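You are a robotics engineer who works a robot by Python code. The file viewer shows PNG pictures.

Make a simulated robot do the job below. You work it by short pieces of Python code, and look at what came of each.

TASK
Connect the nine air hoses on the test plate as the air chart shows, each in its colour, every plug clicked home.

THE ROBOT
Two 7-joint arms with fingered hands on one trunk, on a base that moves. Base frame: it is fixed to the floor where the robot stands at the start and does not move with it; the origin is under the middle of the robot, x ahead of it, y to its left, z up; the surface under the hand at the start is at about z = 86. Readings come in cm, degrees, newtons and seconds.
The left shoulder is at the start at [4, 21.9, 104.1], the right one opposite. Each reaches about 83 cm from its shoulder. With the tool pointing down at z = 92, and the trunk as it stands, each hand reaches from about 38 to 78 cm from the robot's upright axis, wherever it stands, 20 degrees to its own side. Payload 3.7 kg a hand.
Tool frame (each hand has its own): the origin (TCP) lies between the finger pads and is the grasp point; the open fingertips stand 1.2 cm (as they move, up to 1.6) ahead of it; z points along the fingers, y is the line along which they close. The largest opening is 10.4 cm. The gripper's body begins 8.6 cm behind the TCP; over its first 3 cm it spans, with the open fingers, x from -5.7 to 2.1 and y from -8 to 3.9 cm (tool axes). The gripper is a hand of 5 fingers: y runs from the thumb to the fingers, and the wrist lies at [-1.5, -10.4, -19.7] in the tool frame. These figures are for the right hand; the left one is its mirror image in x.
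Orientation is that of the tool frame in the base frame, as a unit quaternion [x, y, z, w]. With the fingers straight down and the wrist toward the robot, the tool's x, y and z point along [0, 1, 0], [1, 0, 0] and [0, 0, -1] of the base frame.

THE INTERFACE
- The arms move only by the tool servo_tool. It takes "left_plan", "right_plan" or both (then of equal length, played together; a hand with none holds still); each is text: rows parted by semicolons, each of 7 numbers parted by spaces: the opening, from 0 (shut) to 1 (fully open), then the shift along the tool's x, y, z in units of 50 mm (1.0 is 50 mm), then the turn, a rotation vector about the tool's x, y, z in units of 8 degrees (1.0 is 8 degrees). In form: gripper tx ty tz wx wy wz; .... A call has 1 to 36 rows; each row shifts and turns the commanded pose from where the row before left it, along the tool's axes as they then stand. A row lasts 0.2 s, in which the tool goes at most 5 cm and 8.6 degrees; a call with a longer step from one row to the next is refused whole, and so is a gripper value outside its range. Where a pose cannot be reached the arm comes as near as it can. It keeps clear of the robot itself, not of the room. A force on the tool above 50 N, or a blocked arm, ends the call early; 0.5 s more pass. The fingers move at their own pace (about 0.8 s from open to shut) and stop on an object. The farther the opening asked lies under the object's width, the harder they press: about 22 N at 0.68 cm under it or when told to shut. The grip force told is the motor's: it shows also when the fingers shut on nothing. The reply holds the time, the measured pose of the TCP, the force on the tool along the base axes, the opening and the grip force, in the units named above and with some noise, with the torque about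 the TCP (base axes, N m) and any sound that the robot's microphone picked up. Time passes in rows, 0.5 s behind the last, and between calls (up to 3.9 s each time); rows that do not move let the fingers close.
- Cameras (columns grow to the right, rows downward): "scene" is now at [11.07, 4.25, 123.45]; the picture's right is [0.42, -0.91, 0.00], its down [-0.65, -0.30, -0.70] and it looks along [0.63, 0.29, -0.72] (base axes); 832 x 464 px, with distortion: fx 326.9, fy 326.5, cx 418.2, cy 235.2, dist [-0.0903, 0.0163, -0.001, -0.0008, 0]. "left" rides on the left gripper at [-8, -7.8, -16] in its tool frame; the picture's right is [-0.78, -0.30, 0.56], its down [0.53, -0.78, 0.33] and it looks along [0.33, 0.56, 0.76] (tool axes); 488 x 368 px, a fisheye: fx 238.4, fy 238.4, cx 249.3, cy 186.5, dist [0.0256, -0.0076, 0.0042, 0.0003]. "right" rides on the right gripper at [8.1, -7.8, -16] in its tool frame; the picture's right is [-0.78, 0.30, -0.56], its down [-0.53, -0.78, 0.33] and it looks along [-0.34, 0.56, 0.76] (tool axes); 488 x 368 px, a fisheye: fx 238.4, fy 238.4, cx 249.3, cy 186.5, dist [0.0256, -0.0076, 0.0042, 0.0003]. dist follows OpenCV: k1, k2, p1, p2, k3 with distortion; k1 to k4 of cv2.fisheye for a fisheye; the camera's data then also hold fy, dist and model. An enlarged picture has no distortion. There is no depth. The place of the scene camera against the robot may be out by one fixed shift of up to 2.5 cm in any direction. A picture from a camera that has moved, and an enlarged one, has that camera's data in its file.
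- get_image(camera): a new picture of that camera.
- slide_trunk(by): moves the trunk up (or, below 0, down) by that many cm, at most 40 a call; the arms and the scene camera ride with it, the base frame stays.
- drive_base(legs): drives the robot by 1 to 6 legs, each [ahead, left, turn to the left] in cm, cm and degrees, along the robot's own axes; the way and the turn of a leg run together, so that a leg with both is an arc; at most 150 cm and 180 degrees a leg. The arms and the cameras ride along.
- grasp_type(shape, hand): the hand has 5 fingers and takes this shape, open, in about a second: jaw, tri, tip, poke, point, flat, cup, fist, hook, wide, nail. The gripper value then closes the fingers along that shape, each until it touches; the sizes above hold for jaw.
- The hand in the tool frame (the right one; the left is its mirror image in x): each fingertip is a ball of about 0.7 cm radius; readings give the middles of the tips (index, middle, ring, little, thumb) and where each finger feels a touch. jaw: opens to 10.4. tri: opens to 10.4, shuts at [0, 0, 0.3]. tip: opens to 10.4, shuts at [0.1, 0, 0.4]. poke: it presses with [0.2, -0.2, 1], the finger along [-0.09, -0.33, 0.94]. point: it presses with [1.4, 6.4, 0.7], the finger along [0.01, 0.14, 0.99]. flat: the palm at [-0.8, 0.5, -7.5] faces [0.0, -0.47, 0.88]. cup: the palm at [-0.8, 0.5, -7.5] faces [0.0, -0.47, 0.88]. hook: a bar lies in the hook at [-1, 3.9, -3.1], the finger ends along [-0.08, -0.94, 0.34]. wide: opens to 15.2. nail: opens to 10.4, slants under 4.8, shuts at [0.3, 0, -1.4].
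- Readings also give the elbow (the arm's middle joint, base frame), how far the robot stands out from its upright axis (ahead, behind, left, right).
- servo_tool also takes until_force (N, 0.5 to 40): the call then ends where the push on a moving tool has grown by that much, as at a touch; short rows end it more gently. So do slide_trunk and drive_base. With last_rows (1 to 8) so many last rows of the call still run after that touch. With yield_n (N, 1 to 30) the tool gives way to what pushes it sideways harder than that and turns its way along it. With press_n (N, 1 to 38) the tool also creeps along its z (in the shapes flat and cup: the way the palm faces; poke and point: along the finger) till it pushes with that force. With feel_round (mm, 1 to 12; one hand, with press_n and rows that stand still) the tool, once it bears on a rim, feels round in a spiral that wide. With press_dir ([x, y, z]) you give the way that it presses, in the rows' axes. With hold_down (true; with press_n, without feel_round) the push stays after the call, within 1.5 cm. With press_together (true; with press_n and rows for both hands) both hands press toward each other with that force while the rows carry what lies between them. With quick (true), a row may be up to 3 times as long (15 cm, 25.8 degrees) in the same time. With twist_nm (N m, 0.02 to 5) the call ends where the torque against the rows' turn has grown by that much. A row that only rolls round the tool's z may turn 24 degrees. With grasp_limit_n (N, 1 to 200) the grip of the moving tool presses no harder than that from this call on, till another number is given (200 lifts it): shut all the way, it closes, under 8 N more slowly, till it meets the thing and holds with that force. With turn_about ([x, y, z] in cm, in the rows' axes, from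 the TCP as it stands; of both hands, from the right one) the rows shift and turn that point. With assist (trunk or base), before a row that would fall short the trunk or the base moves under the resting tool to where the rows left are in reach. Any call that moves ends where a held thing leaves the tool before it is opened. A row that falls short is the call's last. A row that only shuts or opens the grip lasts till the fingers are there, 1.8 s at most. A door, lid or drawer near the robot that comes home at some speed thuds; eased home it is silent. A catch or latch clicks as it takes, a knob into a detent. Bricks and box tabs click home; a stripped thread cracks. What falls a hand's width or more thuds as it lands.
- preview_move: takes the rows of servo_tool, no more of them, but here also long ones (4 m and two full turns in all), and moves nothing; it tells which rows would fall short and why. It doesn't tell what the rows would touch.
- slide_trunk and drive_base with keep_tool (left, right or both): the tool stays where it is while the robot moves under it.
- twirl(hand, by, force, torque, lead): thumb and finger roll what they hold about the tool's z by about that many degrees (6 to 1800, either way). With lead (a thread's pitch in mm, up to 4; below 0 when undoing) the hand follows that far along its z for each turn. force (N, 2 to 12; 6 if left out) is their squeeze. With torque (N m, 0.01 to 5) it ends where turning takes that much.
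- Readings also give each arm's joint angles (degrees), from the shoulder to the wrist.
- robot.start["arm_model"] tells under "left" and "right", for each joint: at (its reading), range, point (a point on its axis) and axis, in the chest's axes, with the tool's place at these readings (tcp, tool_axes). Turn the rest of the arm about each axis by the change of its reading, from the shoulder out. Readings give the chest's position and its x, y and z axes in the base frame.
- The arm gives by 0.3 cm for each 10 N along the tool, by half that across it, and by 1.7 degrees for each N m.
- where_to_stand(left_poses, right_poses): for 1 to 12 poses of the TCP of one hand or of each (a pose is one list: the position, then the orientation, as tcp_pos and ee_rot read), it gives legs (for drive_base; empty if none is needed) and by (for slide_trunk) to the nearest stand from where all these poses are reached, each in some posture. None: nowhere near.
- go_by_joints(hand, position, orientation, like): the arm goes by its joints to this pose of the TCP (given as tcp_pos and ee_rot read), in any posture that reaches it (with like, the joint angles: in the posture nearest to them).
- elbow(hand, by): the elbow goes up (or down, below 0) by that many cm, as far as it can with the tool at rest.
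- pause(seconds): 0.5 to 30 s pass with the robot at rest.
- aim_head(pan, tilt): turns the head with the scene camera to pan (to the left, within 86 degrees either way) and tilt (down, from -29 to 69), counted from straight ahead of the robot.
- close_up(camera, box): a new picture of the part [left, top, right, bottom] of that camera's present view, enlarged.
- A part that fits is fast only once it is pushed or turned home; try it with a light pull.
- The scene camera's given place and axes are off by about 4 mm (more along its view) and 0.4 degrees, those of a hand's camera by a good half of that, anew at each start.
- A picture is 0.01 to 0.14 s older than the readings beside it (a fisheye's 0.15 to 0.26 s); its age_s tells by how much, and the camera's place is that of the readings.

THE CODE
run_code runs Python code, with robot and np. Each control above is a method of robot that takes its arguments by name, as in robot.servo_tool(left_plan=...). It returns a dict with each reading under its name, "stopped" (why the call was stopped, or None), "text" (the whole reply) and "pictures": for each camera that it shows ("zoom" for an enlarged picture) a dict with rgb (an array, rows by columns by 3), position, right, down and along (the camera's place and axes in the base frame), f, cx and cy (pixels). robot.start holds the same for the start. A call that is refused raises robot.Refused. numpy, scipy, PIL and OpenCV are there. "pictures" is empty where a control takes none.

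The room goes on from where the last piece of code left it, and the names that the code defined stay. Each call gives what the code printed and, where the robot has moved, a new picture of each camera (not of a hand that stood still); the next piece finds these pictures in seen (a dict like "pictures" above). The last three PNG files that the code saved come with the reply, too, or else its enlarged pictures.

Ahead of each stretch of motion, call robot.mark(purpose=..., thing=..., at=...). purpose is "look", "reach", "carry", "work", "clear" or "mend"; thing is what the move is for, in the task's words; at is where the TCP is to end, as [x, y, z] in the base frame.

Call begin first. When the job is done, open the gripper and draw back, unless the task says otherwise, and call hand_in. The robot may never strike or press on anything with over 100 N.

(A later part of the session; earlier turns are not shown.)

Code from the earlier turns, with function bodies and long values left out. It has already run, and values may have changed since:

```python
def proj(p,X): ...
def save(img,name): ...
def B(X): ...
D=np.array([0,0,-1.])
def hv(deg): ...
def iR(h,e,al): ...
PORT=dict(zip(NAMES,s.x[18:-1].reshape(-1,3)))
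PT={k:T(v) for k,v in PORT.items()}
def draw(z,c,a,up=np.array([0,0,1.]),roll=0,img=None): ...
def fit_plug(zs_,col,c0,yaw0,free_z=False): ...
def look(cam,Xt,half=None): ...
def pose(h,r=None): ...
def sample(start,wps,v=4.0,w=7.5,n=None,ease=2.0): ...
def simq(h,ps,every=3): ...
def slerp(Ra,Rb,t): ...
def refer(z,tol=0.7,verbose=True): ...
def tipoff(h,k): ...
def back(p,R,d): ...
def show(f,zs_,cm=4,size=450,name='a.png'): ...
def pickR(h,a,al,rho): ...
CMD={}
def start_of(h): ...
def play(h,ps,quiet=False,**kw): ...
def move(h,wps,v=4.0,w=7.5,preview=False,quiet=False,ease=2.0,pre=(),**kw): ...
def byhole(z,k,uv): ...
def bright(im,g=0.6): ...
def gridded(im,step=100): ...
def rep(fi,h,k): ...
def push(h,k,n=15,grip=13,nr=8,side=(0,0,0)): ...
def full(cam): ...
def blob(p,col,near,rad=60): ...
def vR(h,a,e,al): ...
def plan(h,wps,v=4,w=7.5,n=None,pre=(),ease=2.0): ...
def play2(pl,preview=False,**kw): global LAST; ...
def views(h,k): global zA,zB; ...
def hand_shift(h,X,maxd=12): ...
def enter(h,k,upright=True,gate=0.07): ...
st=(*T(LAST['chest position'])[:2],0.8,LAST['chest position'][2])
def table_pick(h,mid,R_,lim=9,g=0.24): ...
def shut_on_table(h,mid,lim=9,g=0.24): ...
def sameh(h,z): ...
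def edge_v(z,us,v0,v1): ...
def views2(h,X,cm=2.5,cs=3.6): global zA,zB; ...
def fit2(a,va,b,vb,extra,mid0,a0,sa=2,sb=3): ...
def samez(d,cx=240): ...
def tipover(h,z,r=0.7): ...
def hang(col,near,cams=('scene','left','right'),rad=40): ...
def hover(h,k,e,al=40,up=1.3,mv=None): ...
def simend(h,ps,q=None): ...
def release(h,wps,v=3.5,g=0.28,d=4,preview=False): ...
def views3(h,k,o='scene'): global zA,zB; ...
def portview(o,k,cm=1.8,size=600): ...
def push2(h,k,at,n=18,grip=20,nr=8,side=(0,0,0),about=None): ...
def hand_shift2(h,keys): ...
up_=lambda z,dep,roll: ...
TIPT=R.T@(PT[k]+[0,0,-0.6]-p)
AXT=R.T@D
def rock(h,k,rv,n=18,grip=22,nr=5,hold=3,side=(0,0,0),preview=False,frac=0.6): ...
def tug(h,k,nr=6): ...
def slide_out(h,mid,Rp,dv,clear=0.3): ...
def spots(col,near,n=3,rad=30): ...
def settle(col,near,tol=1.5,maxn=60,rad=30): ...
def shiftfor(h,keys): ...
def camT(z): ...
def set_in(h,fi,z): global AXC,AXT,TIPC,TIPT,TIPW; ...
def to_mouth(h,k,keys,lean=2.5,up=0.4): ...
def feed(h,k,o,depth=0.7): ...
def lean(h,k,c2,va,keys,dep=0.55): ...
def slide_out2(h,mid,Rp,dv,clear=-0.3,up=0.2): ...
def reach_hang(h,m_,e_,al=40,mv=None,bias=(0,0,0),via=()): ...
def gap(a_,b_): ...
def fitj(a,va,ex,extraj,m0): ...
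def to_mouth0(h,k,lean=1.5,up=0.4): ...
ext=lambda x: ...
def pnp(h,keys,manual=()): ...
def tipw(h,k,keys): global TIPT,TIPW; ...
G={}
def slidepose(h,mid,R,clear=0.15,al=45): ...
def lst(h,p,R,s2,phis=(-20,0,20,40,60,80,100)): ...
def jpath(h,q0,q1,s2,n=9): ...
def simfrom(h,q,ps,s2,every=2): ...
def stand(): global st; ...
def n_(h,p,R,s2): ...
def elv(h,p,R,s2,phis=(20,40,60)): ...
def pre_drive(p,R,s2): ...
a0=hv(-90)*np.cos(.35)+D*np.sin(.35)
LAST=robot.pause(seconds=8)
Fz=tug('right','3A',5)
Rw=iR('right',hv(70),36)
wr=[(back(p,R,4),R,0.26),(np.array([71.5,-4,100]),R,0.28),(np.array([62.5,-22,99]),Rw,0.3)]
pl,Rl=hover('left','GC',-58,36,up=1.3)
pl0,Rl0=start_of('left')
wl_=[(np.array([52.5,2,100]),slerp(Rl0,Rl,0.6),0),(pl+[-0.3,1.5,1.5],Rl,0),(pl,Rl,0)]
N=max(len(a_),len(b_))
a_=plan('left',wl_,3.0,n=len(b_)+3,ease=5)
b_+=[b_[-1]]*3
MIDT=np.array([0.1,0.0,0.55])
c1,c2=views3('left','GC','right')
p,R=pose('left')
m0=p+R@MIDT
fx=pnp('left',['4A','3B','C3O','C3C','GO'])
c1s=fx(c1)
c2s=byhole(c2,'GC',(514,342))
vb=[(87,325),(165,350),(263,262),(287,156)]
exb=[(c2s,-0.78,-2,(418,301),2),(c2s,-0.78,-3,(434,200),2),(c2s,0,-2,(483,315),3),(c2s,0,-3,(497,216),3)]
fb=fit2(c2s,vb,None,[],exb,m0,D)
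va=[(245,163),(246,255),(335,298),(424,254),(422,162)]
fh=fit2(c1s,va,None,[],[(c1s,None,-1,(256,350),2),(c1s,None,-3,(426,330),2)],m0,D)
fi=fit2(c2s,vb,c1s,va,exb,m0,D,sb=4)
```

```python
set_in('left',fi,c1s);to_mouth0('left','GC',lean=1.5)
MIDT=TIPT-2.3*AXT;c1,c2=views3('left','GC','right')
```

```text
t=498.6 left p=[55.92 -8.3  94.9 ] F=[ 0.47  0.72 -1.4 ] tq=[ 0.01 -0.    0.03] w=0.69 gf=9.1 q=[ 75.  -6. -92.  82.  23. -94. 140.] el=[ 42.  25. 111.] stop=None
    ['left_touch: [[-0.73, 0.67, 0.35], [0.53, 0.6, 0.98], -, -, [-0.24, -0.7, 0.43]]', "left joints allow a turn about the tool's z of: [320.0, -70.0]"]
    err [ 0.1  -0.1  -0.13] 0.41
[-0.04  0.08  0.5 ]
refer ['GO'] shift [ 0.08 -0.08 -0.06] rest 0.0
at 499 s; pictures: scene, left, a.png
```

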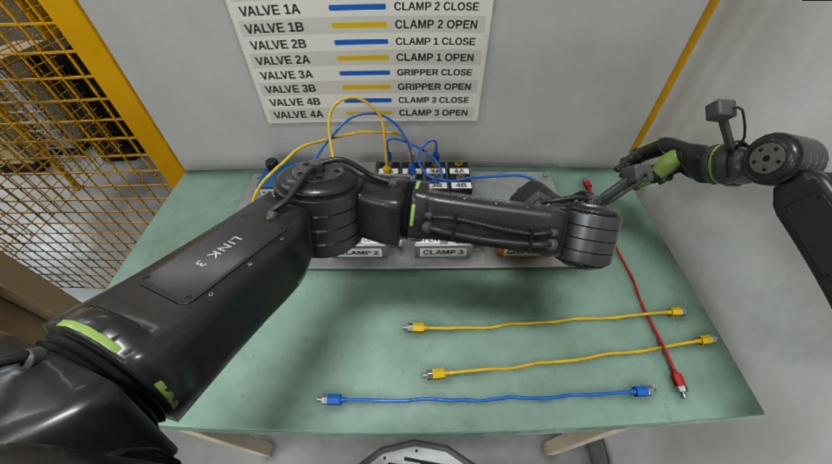

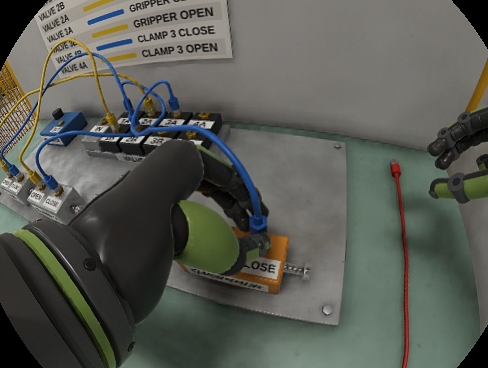

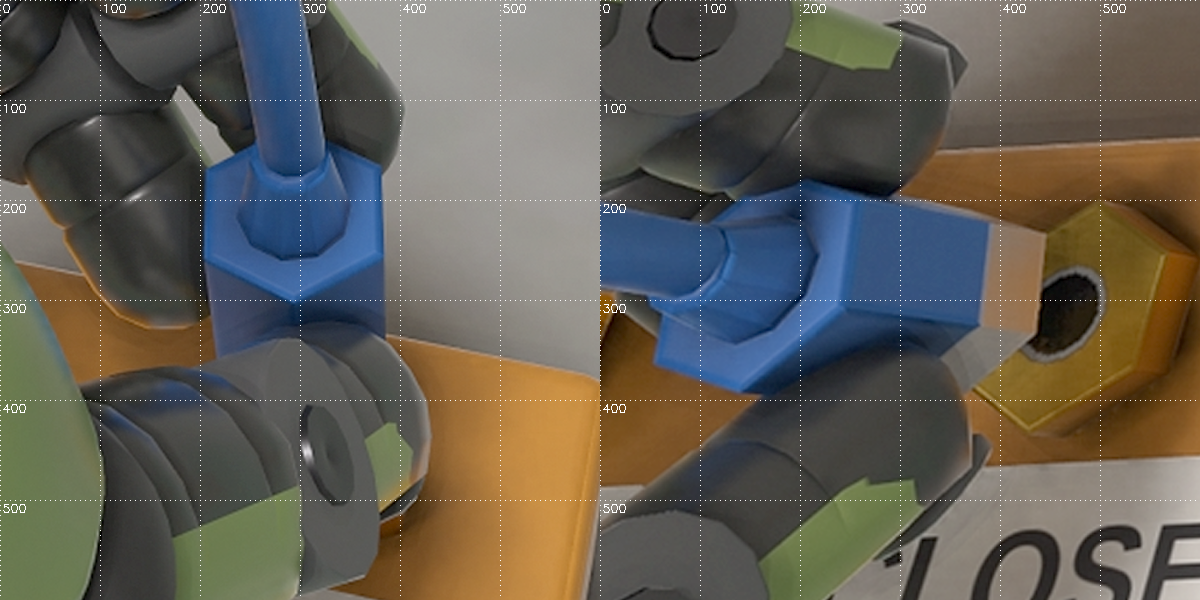

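```python
p,R=pose('left');m0=p+R@MIDT
fx=pnp('left',['4A','3B','C3O','C3C','GO']);c1s=fx(c1);c2s=byhole(c2,'GC',(463,314))
vb=[(55,366),(142,392),(237,306),(258,198)]
exb=[(c2s,-0.78,-2,(379,326),2),(c2s,-0.78,-3,(389,223),2),(c2s,0,-2,(436,335),3),(c2s,0,-3,(446,235),3)]
fb=fit2(c2s,vb,None,[],exb,m0,D);rep(fb,'left','GC')
va=[(206,169),(207,261),(296,303),(383,259),(382,167)]
fi=fit2(c2s,vb,c1s,va,exb,m0,D,sb=4);rep(fi,'left','GC')
o=(fi['mid']+2.3*fi['at']+fb['mid']+2.3*fb['at'])/2-PT['GC'];print(o)
if np.linalg.norm(o[:2])<0.35:
    set_in('left',fi,c1s);feed('left','GC',o)
    if tipoff('left','GC')[2]<-0.1:
        sn=push('left','GC',n=14);print('snap',sn)
```

```text
pnp ['4A'] shift [-0.05 -0.03 -0.1 ] rot [-0.19  0.21 -0.  ] rest [0.01]
hole shift [0.   0.01 0.01]
cost 6.1 axis [ 0.01 -0.01 -1.  ] | tool mid [-0.23 -0.04  0.72] axis [ 0.54 -0.1   0.84] | tip-port [-0.08  0.06  0.46]
cost 75.4 axis [ 0.02  0.01 -1.  ] | tool mid [-0.27 -0.07  0.7 ] axis [ 0.54 -0.08  0.84] | tip-port [-0.06  0.07  0.49]
[-0.07  0.07  0.48]
t=500.3 left p=[56.1  -8.48 94.1 ] F=[1.03 0.49 0.1 ] tq=[0.02 0.02 0.01] w=0.77 gf=13.0 q=[ 74.  -7. -92.  81.  22. -93. 140.] el=[ 42.  25. 111.] stop=stopped in row 5 (left hand): the force on the tool changed by as much as was asked; the commanded pose now lies on the row's line, as far along as the tool got
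    ['left_touch: [[-0.77, 0.68, 0.34], [0.46, 0.59, 0.91], -, -, [-0.2, -0.62, 0.41]]', "left joints allow a turn about the tool's z of: [330.0, -70.0]", "stopped in row 5 (left hand): the force on the tool changed by as much as was asked; the commanded pose now lies on the row's line, as far along as the tool got"]
    err [-0.02  0.   -0.51] 0.3
tip-port [ 0.13 -0.1  -0.31]
t=502.1 left p=[56.12 -8.53 93.66] F=[ 0.34  1.05 12.8 ] tq=[-0.03  0.01  0.02] w=0.77 gf=13.1 q=[ 74.  -7. -93.  80.  21. -93. 140.] el=[ 41.  25. 111.] stop=None
    ['left_mean force: [-0.54, 0.87, 9.98]', 'left_touch: [[-0.72, 0.74, 0.31], [0.43, 0.55, 1.02], -, -, [-0.31, -0.66, 0.42]]', 'right_mean force: [-0.08, -0.09, 0.12]', "left joints allow a turn about the tool's z of: [340.0, -70.0]"]
    err [-0.02  0.06  0.44] 0.66
tip-port [ 0.16 -0.18 -0.74] [[-0.77, 1.14, 0.4], [0.87, 0.89, 0.4], [2.48, -0.4, -6.69], [3.77, -0.64, -6.9], [-0.18, -1.02, 0.32]]
snap False
at 502 s; pictures: scene, left, 1476_zoom.png, 1477_zoom.png, 1478_zoom.png
```

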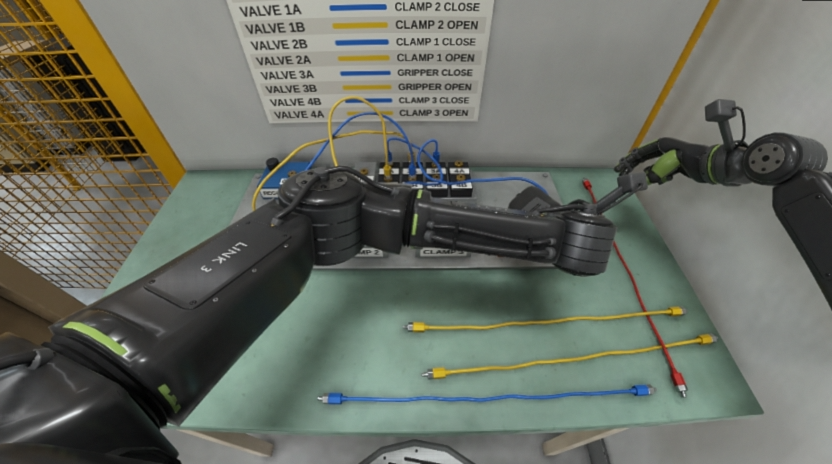

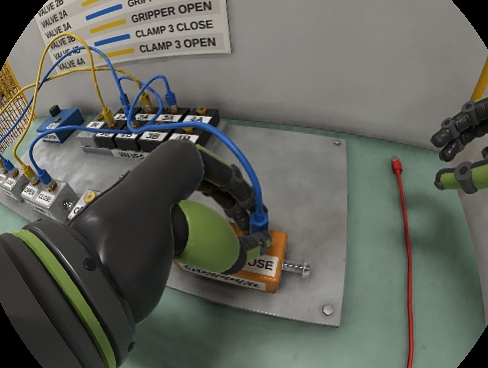

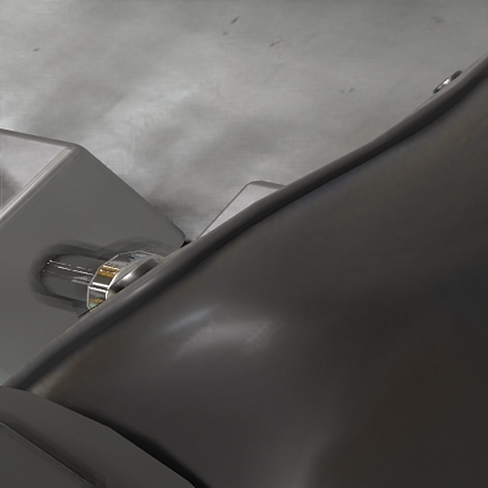

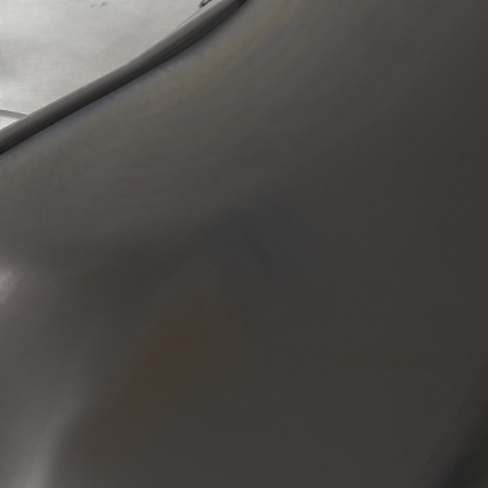

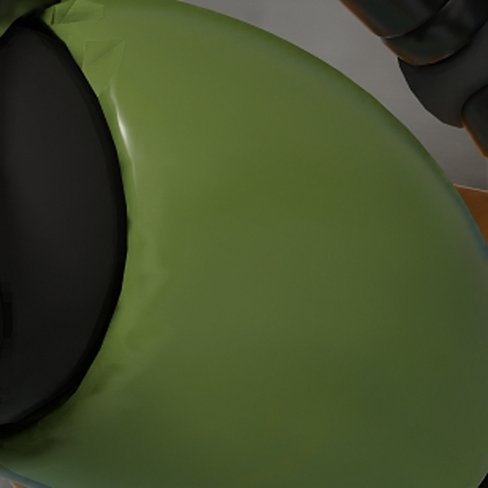

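```python
c1,c2=views3('left','GC','right')
```

```text
at 502 s; pictures: a.png
```

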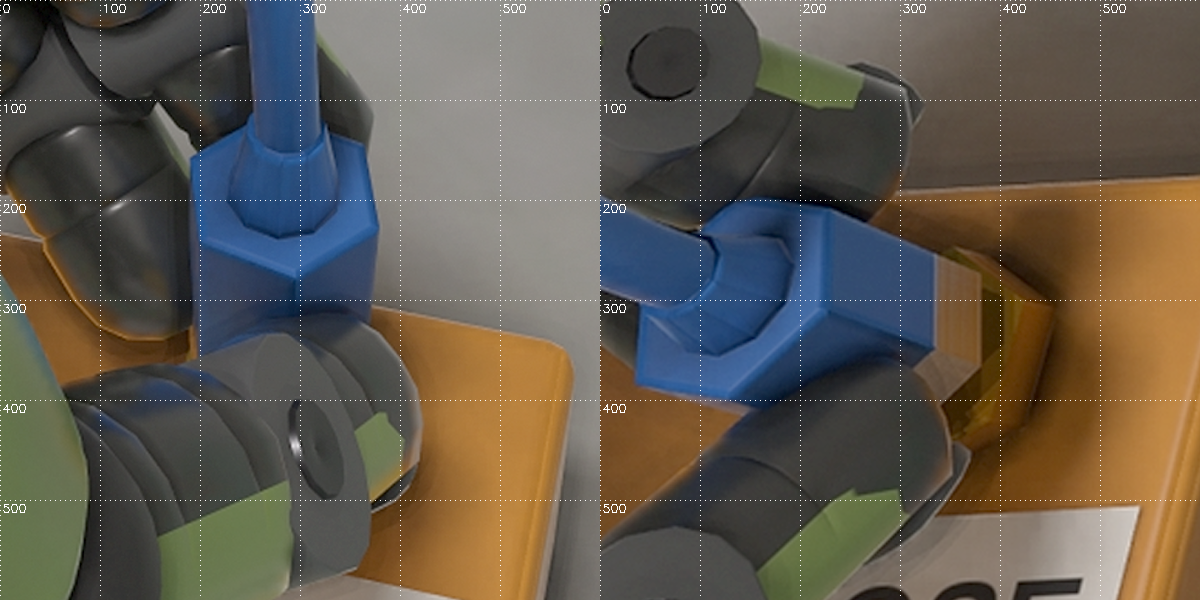

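```python
p,R=pose('left');m0=p+R@MIDT
c2s=c2.copy()
for n_k in ('right','down','along','position'): c2s[n_k]=byhole_prev[n_k] if 'byhole_prev' in globals() else c2[n_k]
print(proj(c2,PORT['GC']))
vb=[(36,384),(130,396),(227,308),(229,210)]
exb=[(c2,-0.78,-2,(335,347),2),(c2,-0.78,-3,(334,255),2),(c2,0,-2,(381,364),3),(c2,0,-3,(380,273),3)]
fb=fit2(c2,vb,None,[],exb,m0,D);rep(fb,'left','GC')
fx=pnp('left',['4A']);c1s=fx(c1)
va=[(192,156),(202,247),(296,279),(378,233),(364,143)]
fh=fit2(c1s,va,None,[],[(c1s,None,-1,(200,345),3),(c1s,None,-3,(373,315),3),(c1s,None,-2,(296,315),3)],m0,D);rep(fh,'left','GC')
fi=fit2(c2,vb,c1s,va,exb,m0,D,sb=4);rep(fi,'left','GC')
save(np.hstack([draw(z,fi['c'],fi['a'],fi['up'],fi['roll'],bright(z['rgb'],.7)) for z in (c1s,c2)]),'a.png');print(R[:,1])
```

```text
[341.4  328.91]
cost 1.9 axis [-0.07  0.05 -1.  ] | tool mid [-0.19 -0.15  0.34] axis [ 0.61 -0.13  0.78] | tip-port [-0.29  0.1  -0.49]
pnp ['4A'] shift [ 0.01 -0.05 -0.02] rot [-0.09  0.01 -0.11] rest [0.0]
cost 4.7 axis [ 0.01  0.05 -1.  ] | tool mid [-0.32  0.07  0.6 ] axis [ 0.59 -0.07  0.8 ] | tip-port [ 0.22  0.02 -0.61]
cost 6.9 axis [-0.07  0.05 -1.  ] | tool mid [-0.46 -0.24  0.17] axis [ 0.62 -0.13  0.77] | tip-port [-0.32 -0.06 -0.2 ]
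[0.85 0.52 0.1 ]
at 502 s; pictures: a.png
```

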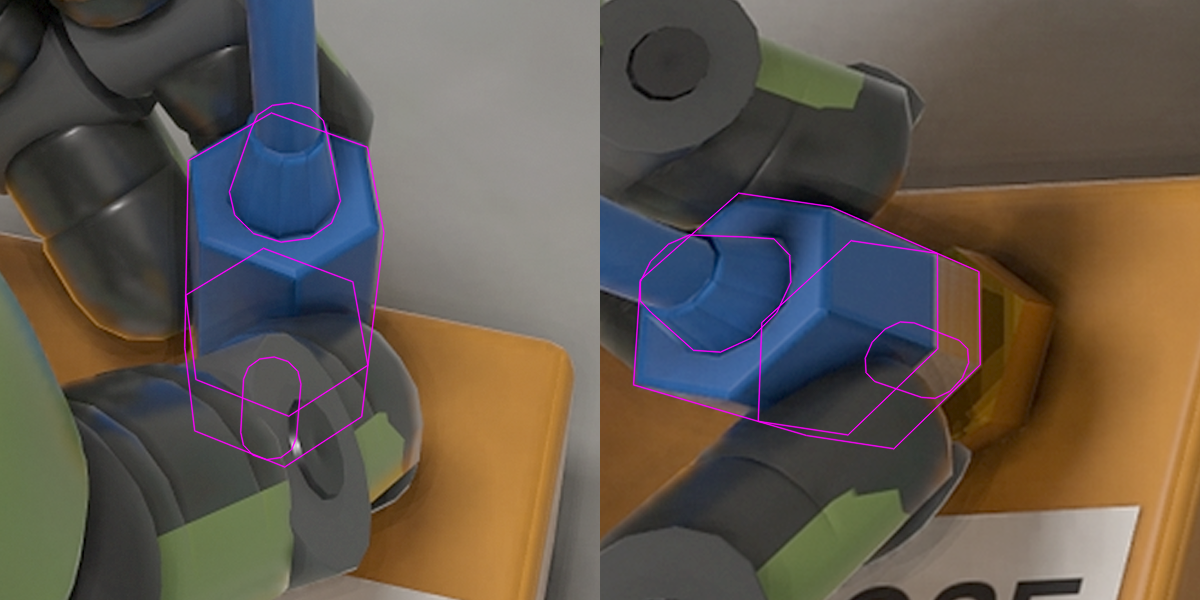

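```python
sn=rock('left','GC',np.array([-3.0,-5.0,0]),n=16,grip=18,nr=4,hold=3);print('snap',sn)
```

```text
t=503.8 left p=[55.93 -8.48 93.02] F=[-1.49  2.07 16.  ] tq=[-0.   -0.01  0.01] w=0.75 gf=18.0 q=[ 72.  -6. -95.  82.  14. -92. 145.] el=[ 41.  25. 109.] stop=None
    ['left_mean force: [-3.18, 1.85, 13.86]', 'left_touch: [[-0.88, 0.85, 0.33], [0.42, 0.68, 1.02], -, -, [-0.22, -0.58, 0.38]]', 'right_mean force: [-0.02, 0.04, -0.08]', "left joints allow a turn about the tool's z of: [360.0, -70.0]", 'heard: snap']
    err [0.09 0.01 0.61] 0.24
tip-port [ 0.21 -0.26 -1.31] [[-0.9, 1.26, 0.42], [0.87, 0.89, 0.4], [2.48, -0.4, -6.69], [3.77, -0.64, -6.9], [-0.13, -1.16, 0.23]]
snap True
at 504 s; pictures: scene, left
```

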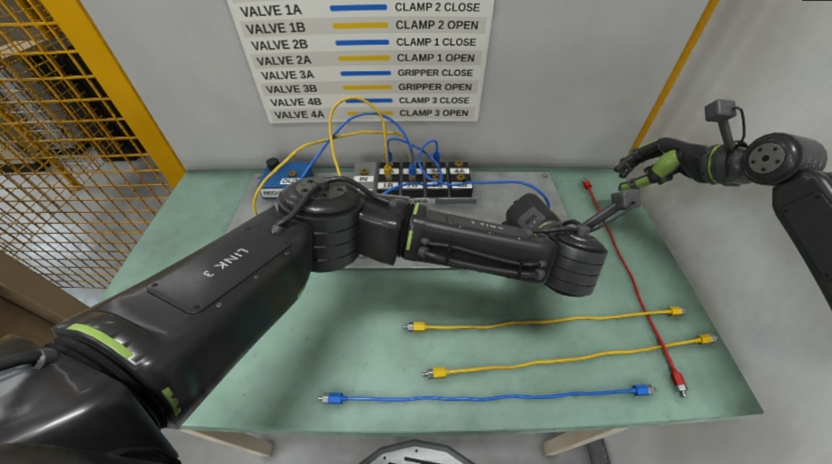

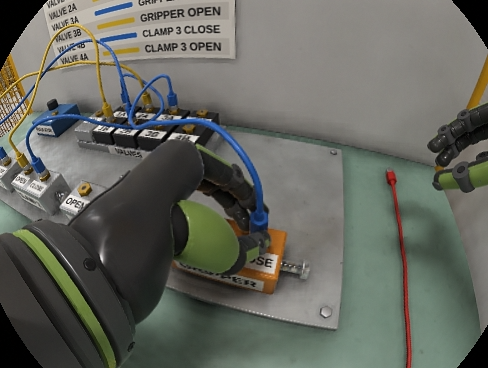

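```python
Fz=tug('left','GC',5);print('pull',Fz)
mid=G['R2o']['mid'];zs=refer(look('scene',mid,half=45));f2=fit_plug([zs],'y',mid,-89);print(f2['mid'],f2['yaw']);show(f2,[zs])
mid=(f2['mid']+G['R2o']['mid'])/2;yaw=(f2['yaw']+G['R2o']['yaw'])/2
Rp=pickR('right',hv(yaw),45,9);pg=slidepose('right',mid,Rp,2.0);print(pg,lst('right',pg,Rp,st))
Rv=pickR('right',hv(yaw)*np.cos(.33)+D*np.sin(.33),42,3);print(lst('right',np.array([mid[0],-39.8,86]),Rv,st))
pr0,Rr0=start_of('right')
b_=plan('right',[(np.array([49,-28,97]),slerp(Rr0,Rp,0.7),0.3),(pg+[0.3,0,2.5],Rp,0.3),(pg,Rp,0.3)],3.2);simq('right',b_,2)
```

```text
t=504.9 left p=[56.   -8.51 93.54] F=[-1.17 -1.58 -5.8 ] tq=[-0.01  0.06  0.04] w=0.57 gf=17.8 q=[ 72.  -6. -94.  83.  15. -93. 144.] el=[ 42.  25. 110.] stop=None
    ['left_mean force: [-2.24, 0.7, 0.2]', 'left_touch: [[-0.89, 0.57, 0.19], [0.6, 0.62, 0.88], -, -, [0.13, -0.84, 0.33]]', 'right_mean force: [-0.15, 0.15, -0.06]', "left joints allow a turn about the tool's z of: [360.0, -70.0]"]
    err [-0.08  0.03 -0.52] 0.99
tip-port [ 0.24 -0.27 -0.8 ]
pull -5.8
[ 40.96 -31.24  86.72] -88.60984710900333
[ 40.93 -30.79  89.3 ] -20 [1, -17, 26, 127, -10, -57, -60] el[9, 1, 90] | 0 [-5, -1, 15, 127, -13, -61, -39] el[5, -7, 89] | 20 [-8, 16, 5, 127, -15, -66, -19] el[2, -16, 90] | 40 [-8, 33, -5, 127, -14, -70, 0] el[1, -24, 94] | 60 [-3, 50, -19, 127, -12, -75, 19] el[2, -31, 99] | 80 [13, 65, -43, 127, -9, -78, 38] el[5, -36, 106] | 100 [57, 72, -94, 127, -5, -80, 56] el[10, -38, 114]
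-20 [20, -6, 46, 110, 4, -77, -70] el[17, -8, 91] | 0 [10, 6, 34, 110, 10, -75, -53] el[11, -13, 90] | 20 [2, 20, 23, 110, 16, -71, -35] el[6, -20, 91] | 40 [-4, 35, 14, 110, 20, -66, -18] el[2, -26, 95] | 60 [-7, 51, 3, 110, 22, -59, 0] el[0, -32, 100] | 80 [-5, 67, -10, 110, 22, -53, 19] el[1, -36, 107] | 100 [24, 81, -51, 110, 20, -47, 39] el[3, -39, 115]
0 True [ 53.  50. -40.  81.  72. -57.  37.] [ 19. -34. 108.]
2 True [ 54.  54. -44.  90.  63. -60.  40.] [ 18. -35. 109.]
4 True [ 54.  58. -47. 101.  52. -65.  42.] [ 16. -36. 110.]
6 True [ 53.  63. -51. 112.  41. -71.  43.] [ 14. -37. 111.]
8 True [ 51.  67. -55. 121.  29. -77.  42.] [ 12. -38. 111.]
10 True [ 44.  73. -61. 130.  12. -79.  44.] [  8. -39. 112.]
12 True [ 37.  72. -68. 130.  -4. -81.  47.] [  8. -38. 110.]
13 True [ 36.  71. -68. 129.  -5. -81.  48.] [  8. -38. 110.]
at 505 s; pictures: scene, left, a.png
```

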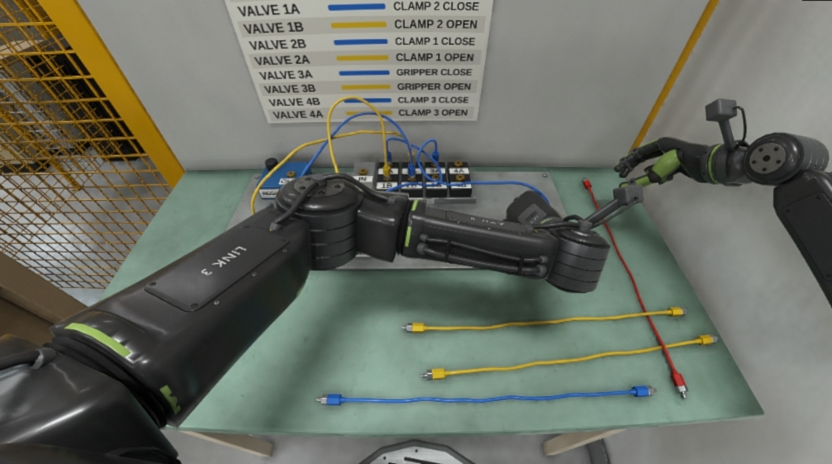

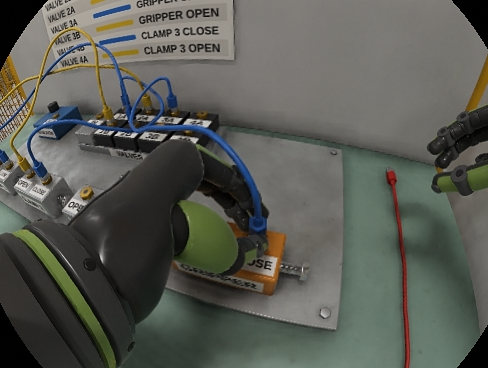

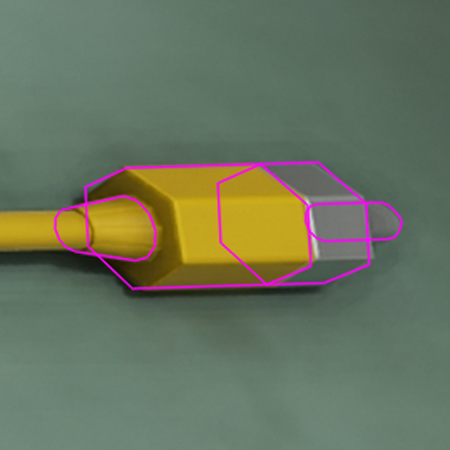

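```python
CMD.pop('left',None);p,R=pose('left');Rl=iR('left',hv(-70),40)
a_=plan('left',[(back(p,R,3.5),R,0.26),(np.array([50.5,-1.5,99]),slerp(R,Rl,0.5),0.3),(np.array([43,7,99]),Rl,0.3)],3.0,pre=(0.26,0.26))
wr=[(np.array([49,-28,97]),slerp(Rr0,Rp,0.6),0.3),(pg+[0.3,0,2.5],Rp,0.3),(pg,Rp,0.3)]
b_=plan('right',wr,3.2,n=19,ease=4);a_+=[a_[-1]]*(len(b_)-len(a_));print(gap(a_,b_));play2({'left':a_,'right':b_},True)
print([l for l in LAST['text'].split('\n') if 'stands out' in l])
if min(gap(a_,b_))>=13:
    robot.mark(purpose='reach',thing='outer plug of a yellow hose (valve 3B to gripper open)',at=B(slidepose('right',mid,Rp,0)).round(1).tolist())
    play2({'left':a_,'right':b_});print([l for l in LAST['text'].split('\n') if 'stands out' in l])
    zr=look('right',mid,half=36);f1=fit_plug([zr],'y',mid,-89);print(f1['mid'],f1['yaw']);show(f1,[zr])
```

```text
[16, 16, 15, 14, 14, 15, 17, 19, 21, 23, 23, 23, 23, 23, 23, 23, 24, 24, 24]
19 rows ['every row is in reach']
['stands out: [68.5, 32.1, 27.5, 53.0]']
t=510.0 left p=[42.73  6.86 99.18] F=[ 0.47 -0.21 -0.2 ] tq=[0.03 0.   0.  ] w=3.2 gf=0.0 q=[  68.   24.  -87.  139.   18. -107.  143.] el=[ 42.  42. 108.] stop=None
    ["left joints allow a turn about the tool's z of: [360.0, -30.0]", "right joints allow a turn about the tool's z of: [180.0, -250.0]"]
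    err [ 0.27  0.14 -0.18] 0.4
t=510.0 right p=[ 41.1 -30.8  89.1] F=[ 1.13 -0.45 -0.7 ] tq=[-0.01  0.02  0.  ] w=3.11 gf=0.0 q=[ 30.  71. -62. 128.  -6. -79.  46.] el=[  7. -37. 109.] stop=None
    ["left joints allow a turn about the tool's z of: [360.0, -30.0]", "right joints allow a turn about the tool's z of: [180.0, -250.0]"]
    err [-0.17  0.01  0.2 ] 0.9
['stands out: [48.7, 32.2, 39.1, 58.6]']
[ 40.98 -31.42  86.72] -90.29345930361802
at 510 s; pictures: scene, right, left, a.png
```

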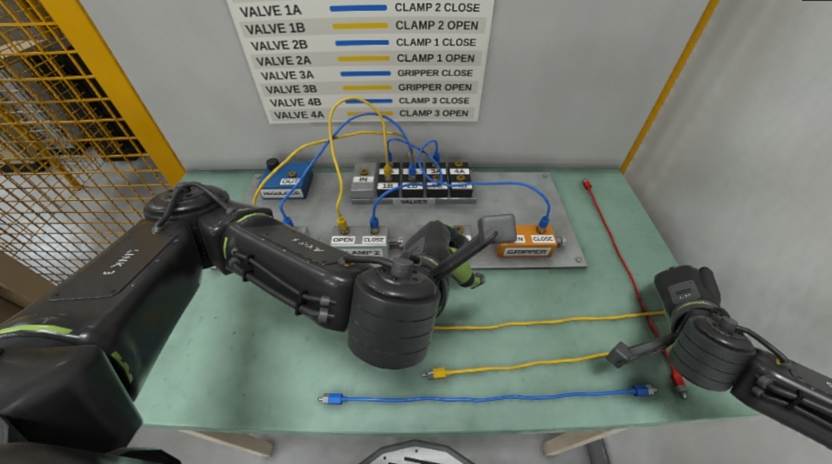

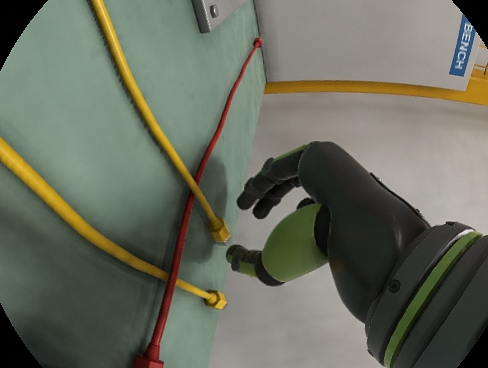

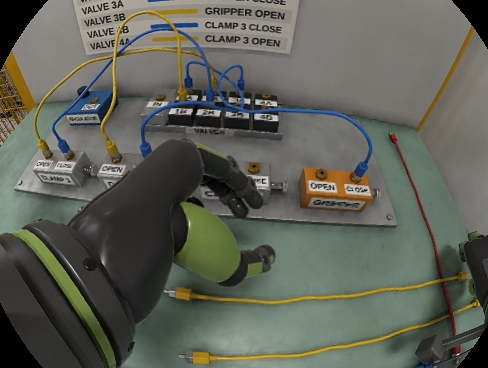

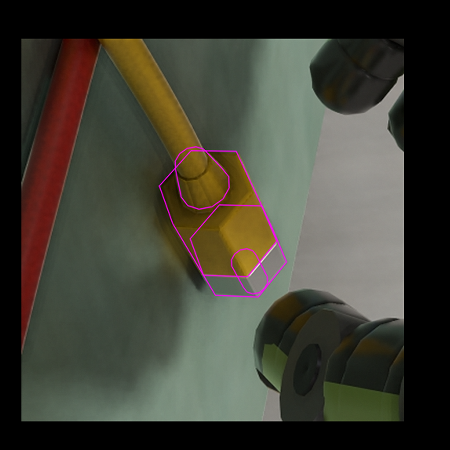

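```python
mid=(mid+f1['mid'])/2
ok=slide_out2('right',mid,Rp,None);print(ok)
if ok:
    pc,Rc=start_of('right');q=np.array([pc[0]+0.2,-41.0,pc[2]])
    robot.mark(purpose='carry',thing='yellow plug to the table edge',at=B(q).round(1).tolist())
    move('right',[(q,Rc,0)],v=1.5,ease=2)
    a,b=views2('right',[pc[0]-0.3,-40.2,85.6])
```

```text
t=511.7 right p=[ 40.95 -30.79  87.57] F=[-0.9  -0.83 -0.1 ] tq=[0.03 0.01 0.  ] w=3.08 gf=0.1 q=[ 29.  70. -63. 126.  -8. -78.  48.] el=[  7. -37. 109.] stop=stopped in row 5 (right hand): the force on the tool changed by as much as was asked; the commanded pose now lies on the row's line, as far along as the tool got
    ['right_touch: [-, -, -, -, [0.26, -2.72, 1.19]]', "right joints allow a turn about the tool's z of: [200.0, -250.0]", "stopped in row 5 (right hand): the force on the tool changed by as much as was asked; the commanded pose now lies on the row's line, as far along as the tool got"]
    err [-0.11 -0.08 -0.43] 0.8
[[ 43.25 -30.39  87.04]
 [ 43.14 -31.6   88.26]
 [ 38.64 -31.08  86.97]]
t=513.3 right p=[ 40.83 -30.74  87.65] F=[ 0.47 -0.21  1.1 ] tq=[ 0.01  0.02 -0.04] w=0.66 gf=2.9 q=[ 29.  70. -63. 127.  -8. -78.  48.] el=[  7. -37. 109.] stop=None
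    ['right_touch: [-, [-0.41, 0.18, 1.15], -, -, [0.26, -0.95, 0.71]]', "right joints allow a turn about the tool's z of: [200.0, -250.0]"]
    err [ 0.12 -0.05  0.12] 0.11
[[ 42.11 -30.43  87.03]
 [ 41.28 -31.65  88.09]
 [ 39.37 -30.98  87.18]] [[0.78, 1.17, 0.39], [-0.91, 0.5, 0.38], [-2.51, -0.71, -5.46], [-3.75, -0.77, -6.12], [0.01, -1.52, 0.3]]
True
t=515.6 right p=[ 41.21 -40.48  87.68] F=[ 0.68  0.77 -0.1 ] tq=[-0.01  0.02 -0.02] w=0.0 gf=0.8 q=[ 27.  81. -60. 116.  -5. -58.  52.] el=[  4. -39. 114.] stop=stopped in row 9 (right hand): the held thing left the tool; the commanded pose is now the measured one
    ["right joints allow a turn about the tool's z of: [240.0, -240.0]", 'stopped in row 9 (right hand): the held thing left the tool; the commanded pose is now the measured one']
    err [-0.06 -0.52  0.09] 0.09
at 516 s; pictures: scene, right, a.png
```

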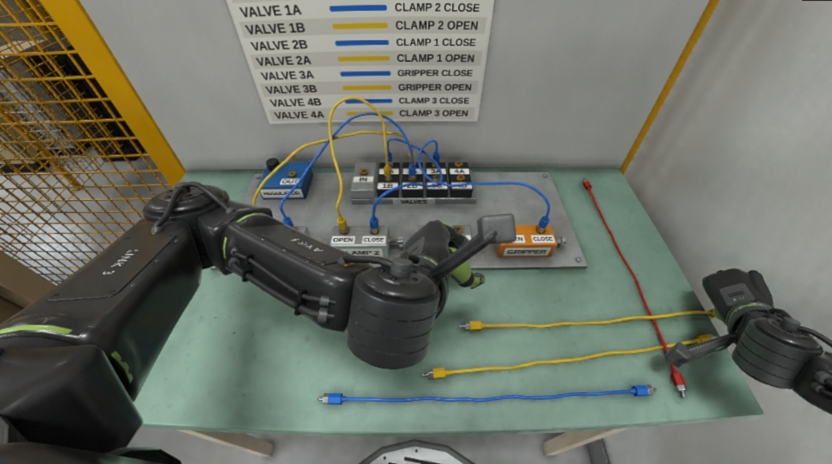

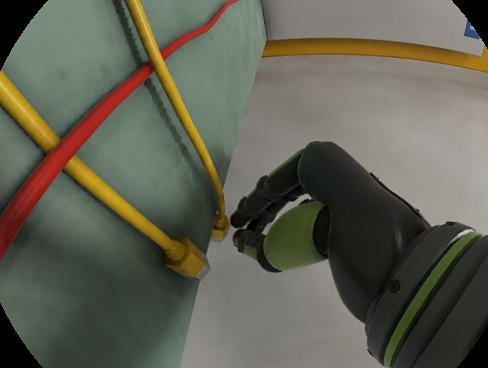

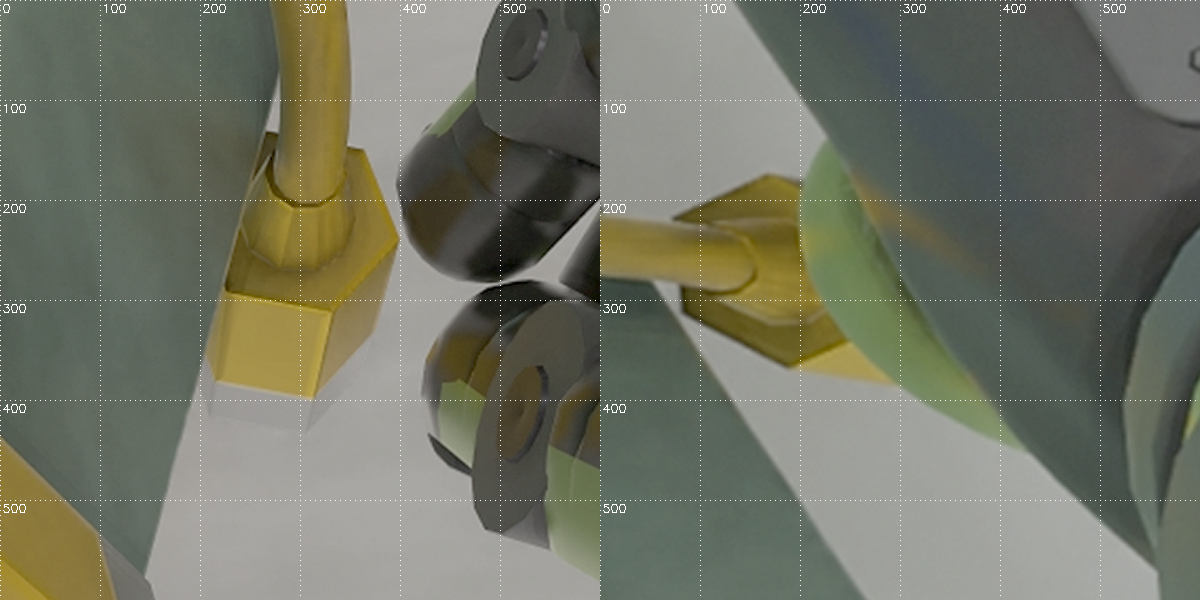

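```python
va=[(225,291),(333,310),(399,238),(363,149),(266,132)]
ex=[(a,-0.78,0,(215,380),3),(a,-0.78,-1,(315,398),3),(a,-0.78,-2,(375,332),3),(a,0,0,(208,416),4),(a,0,-1,(307,432),4)]
m0=[41,-40.2,85.6]
fa=fit2(a,va,None,[],ex,m0,a0);fb=fit2(a,va,b,[(168,174),(73,218),(82,312),(190,367)],ex,m0,a0,sb=6)
for f in (fa,fb): print(f['mid'],f['at'],f['cost'])
save(np.hstack([draw(z,fb['c'],fb['a'],fb['up'],fb['roll'],bright(z['rgb'],.6)) for z in (a,b)]),'a.png')
m_=(fa['mid']+fb['mid'])/2;ax=fa['at']
Rv=pickR('right',ax,42,3);pv=m_-Rv@np.array([-0.1,0.05,0.55]);print(pv)
ps=plan('right',[(pv+[0,-0.3,1.6],Rv,0.3),(pv,Rv,0.3)],v=1.2,pre=(0.3,))
Rh=vR('right',[0,-0.1,-1],hv(75),42)
wl=[(pv+[0.3,0.3,4],Rv,0),(np.array([45,-28,104]),slerp(Rv,Rh,0.55),0),(np.array([44,-11,121]),Rh,0)]
simq('right',ps+sample((pv,Rv,0),wl,3.2),2)
```

```text
[ 40.67 -40.03  85.52] [ 0.05 -0.94 -0.35] 3.369507716965669
[ 40.79 -40.26  85.43] [ 0.04 -0.94 -0.35] 7.707837262973565
[ 40.65 -39.81  85.91]
0 True [ 27.  80. -60. 116.  -5. -58.  51.] [  4. -39. 114.]
2 True [ 29.  83. -59. 115.   6. -52.  48.] [  3. -39. 115.]
4 True [ 32.  85. -58. 112.  25. -43.  38.] [  3. -39. 116.]
6 True [ 31.  84. -59. 111.  22. -43.  40.] [  3. -39. 116.]
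8 True [ 34.  86. -57. 114.  28. -45.  35.] [  3. -39. 117.]
10 True [ 40.  88. -52. 115.  50. -48.  27.] [  2. -39. 118.]
12 True [ 46.  86. -47. 115.  64. -55.  27.] [  3. -39. 118.]
14 True [ 51.  82. -43. 116.  73. -61.  32.] [  5. -39. 117.]
16 True [ 56.  79. -39. 118.  79. -67.  40.] [  6. -39. 117.]
18 True [ 61.  75. -36. 120.  82. -73.  50.] [  9. -39. 116.]
20 True [ 68.  69. -34. 122.  85. -79.  61.] [ 12. -38. 116.]
22 True [ 73.  64. -33. 123.  86. -82.  72.] [ 15. -38. 117.]
23 True [ 74.  63. -33. 123.  86. -83.  73.] [ 15. -37. 117.]
at 516 s; pictures: a.png
```

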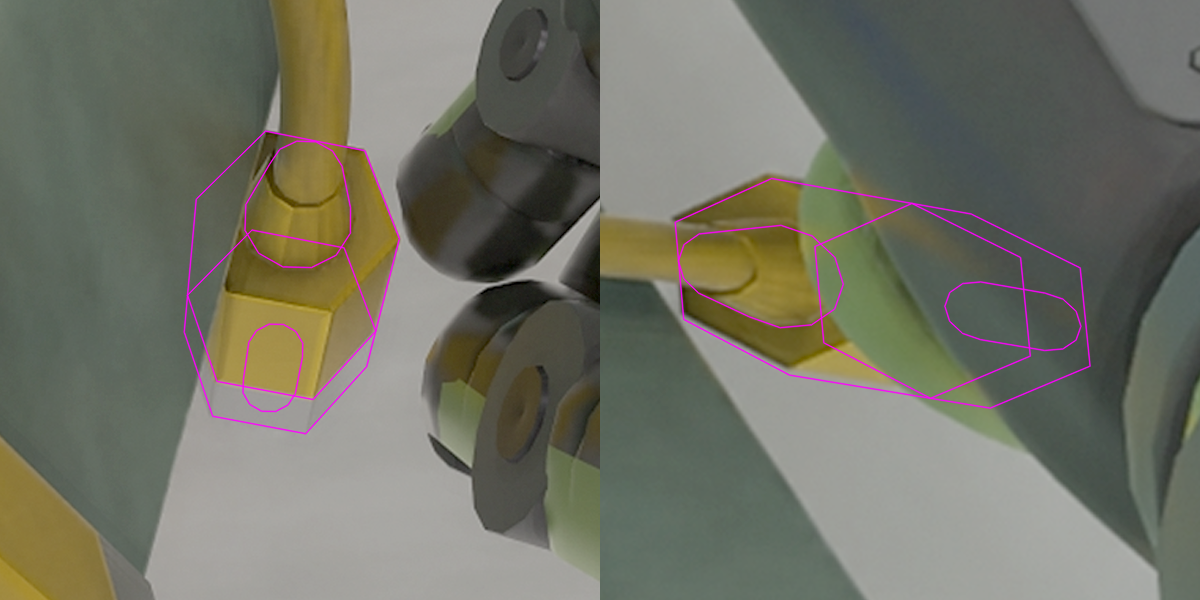

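```python
robot.mark(purpose='reach',thing='overhanging yellow plug',at=B(pv).round(1).tolist())
move('right',[(pv+[0,-0.3,1.6],Rv,0.3),(pv,Rv,0.3)],v=1.2,pre=(0.3,));print([l for l in LAST['text'].split('\n') if 'stands out' in l])
p,R=pose('right');print(R.T@(m_-p));zl=look('right',m_,half=40);sz=samez(zl);save(tipover('right',sz),'b.png');print(proj(sz,B(m_)))
```

```text
t=518.2 right p=[ 40.52 -39.77  85.88] F=[ 0.29 -0.99  1.5 ] tq=[ 0.02 -0.04 -0.03] w=2.93 gf=0.1 q=[ 31.  84. -58. 111.  22. -43.  40.] el=[  3. -39. 116.] stop=None
    ['right_touch: [[1.69, 3.01, -0.8], -, -, -, -]', "right joints allow a turn about the tool's z of: [100.0, -200.0]"]
    err [ 0.13 -0.04  0.03] 0.19
['stands out: [50.4, 32.2, 39.1, 60.0]']
[-0.15  0.18  0.55]
[186.69 241.33]
at 518 s; pictures: scene, right, b.png
```

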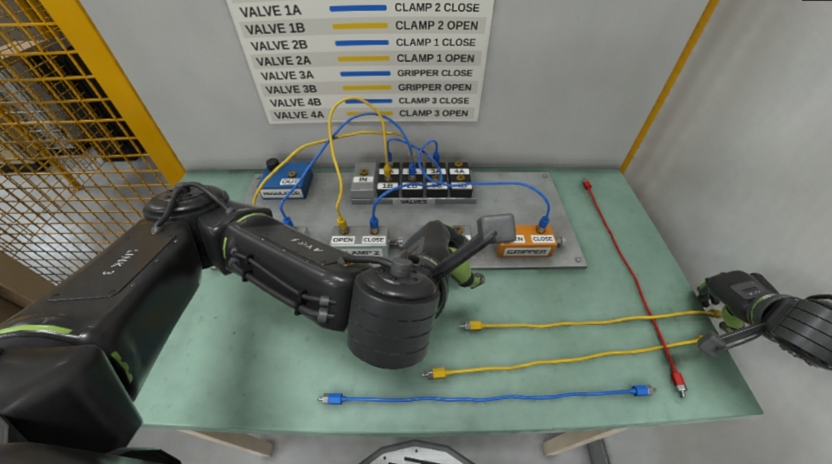

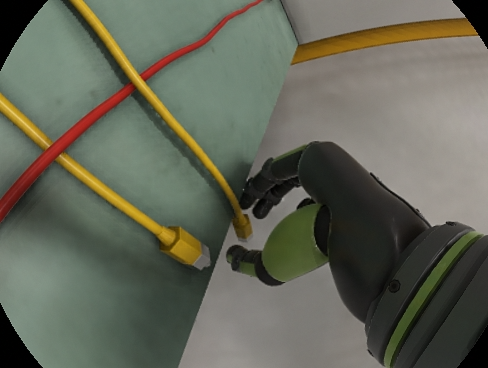

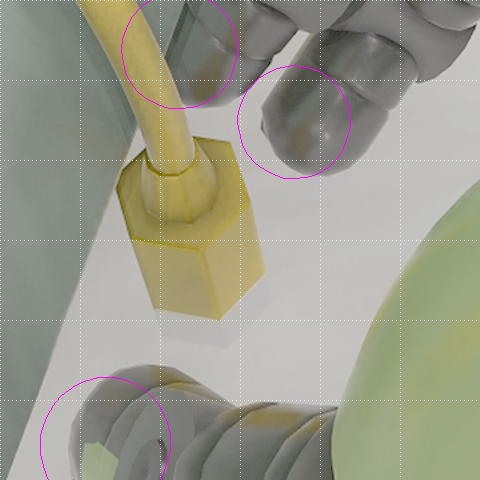

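```python
pc,Rc=start_of('right');play('right',[(pc,Rc,0.2),(pc,Rc,0)],grasp_limit_n=13,quiet=True);ft=np.array(LAST['right_fingertips']);print(ft,[l for l in LAST['text'].split('\n') if 'touch' in l])
zl=look('right',m_,half=40);sz=samez(zl);save(tipover('right',sz),'b.png')
if ft[0,1]-ft[4,1]>2.0 and ft[1,1]-ft[4,1]>1.9:
    robot.mark(purpose='carry',thing='yellow hose (valve 3B to gripper open)',at=B([44,-11,129.5]).round(1).tolist())
    wl=[(pc+[0.3,0.3,4],Rc,0),(np.array([45,-28,104]),slerp(Rc,Rh,0.55),0),(np.array([44,-11,120.5]),Rh,0)]
    ps=plan('right',wl,v=3.2)
    zs_=[121.2,121.8,122.3,122.7,123.05,123.35,123.65,123.95,124.25,124.55,124.9,125.4,126.2,127.3,128.4,129.2,129.5]
    play('right',ps+[(np.array([44,-11,z_]),Rh,0) for z_ in zs_]);print(LAST['right_fingertips'])
    hist=[tuple(int(v) for v in blob(full('scene'),'y',[44,-6,93.5],22)) for j in range(8)];print(hist)
```

```text
[[ 0.82  1.4   0.41]
 [-0.9   1.27  0.23]
 [-2.46 -0.77 -6.46]
 [-3.63 -0.73 -6.82]
 [ 0.1  -1.14  0.1 ]] ['right_touch: [[0.6, 0.89, 0.18], [-0.43, 1.08, 1.0], -, -, [0.38, -0.54, 0.31]]']
t=526.6 right p=[ 44.07 -11.03 129.65] F=[ 0.08 -0.12 -0.4 ] tq=[-0.03 -0.03  0.01] w=1.11 gf=12.9 q=[ 90.  55. -34. 112.  90. -95.  73.] el=[ 20. -35. 122.] stop=None
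    ['right_touch: [[0.65, 0.86, 0.28], [-0.48, 0.79, 0.96], -, -, [0.3, -0.5, 0.35]]', "right joints allow a turn about the tool's z of: [130.0, -150.0]"]
    err [-0.07  0.03 -0.15] 0.27
[[0.95, 1.34, 0.42], [-0.83, 1.1, 0.34], [-2.52, -0.39, -6.61], [-3.65, -0.5, -7.1], [0.11, -0.94, 0.19]]
[(545, 282), (546, 281), (546, 281), (546, 281), (546, 281), (546, 281), (546, 281), (546, 281)]
at 527 s; pictures: scene, right, b.png
```

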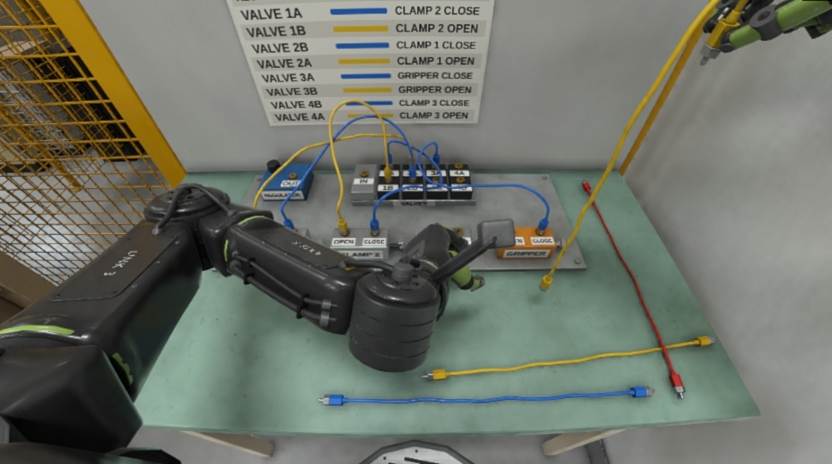

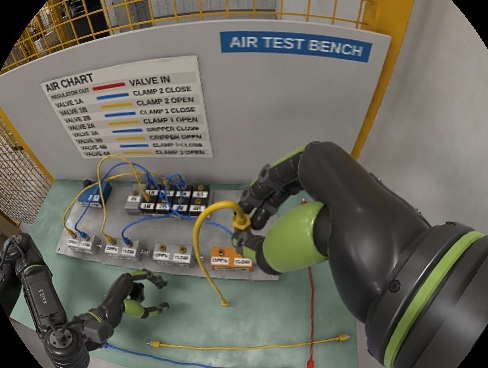

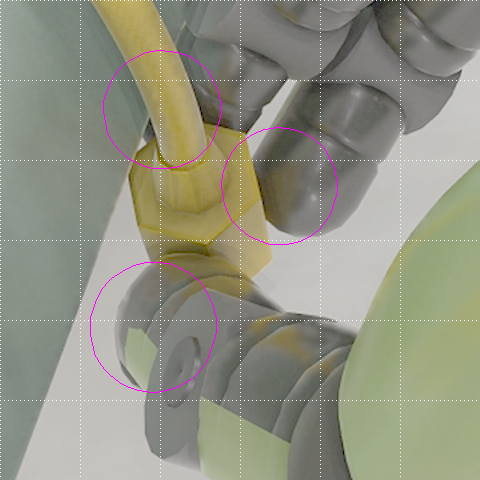

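```python
f,Z=hang('y',[44,-6,93.5],('scene','left','right'),rad=22)
z1=refer(look('scene',[66,6,97],half=100));z2=look('left',[66,6,97],half=100);z3=look('right',[66,6,97],half=55)
save(np.hstack([gridded(z['rgb'])[:460] for z in (z1,z2,z3)]),'b.png')
```

```text
[array([546., 281.]), array([365., 249.])]
rough [43.33 -5.6  94.66]
mid [43.29 -5.66 93.98] axis [ 0.01 -0.   -1.  ] cost -10.52591327186199
refer ['IN', '4A', '3B', '4B'] shift [-0.02 -0.03 -0.03] rest 0.02
at 527 s; pictures: a.png, b.png
```

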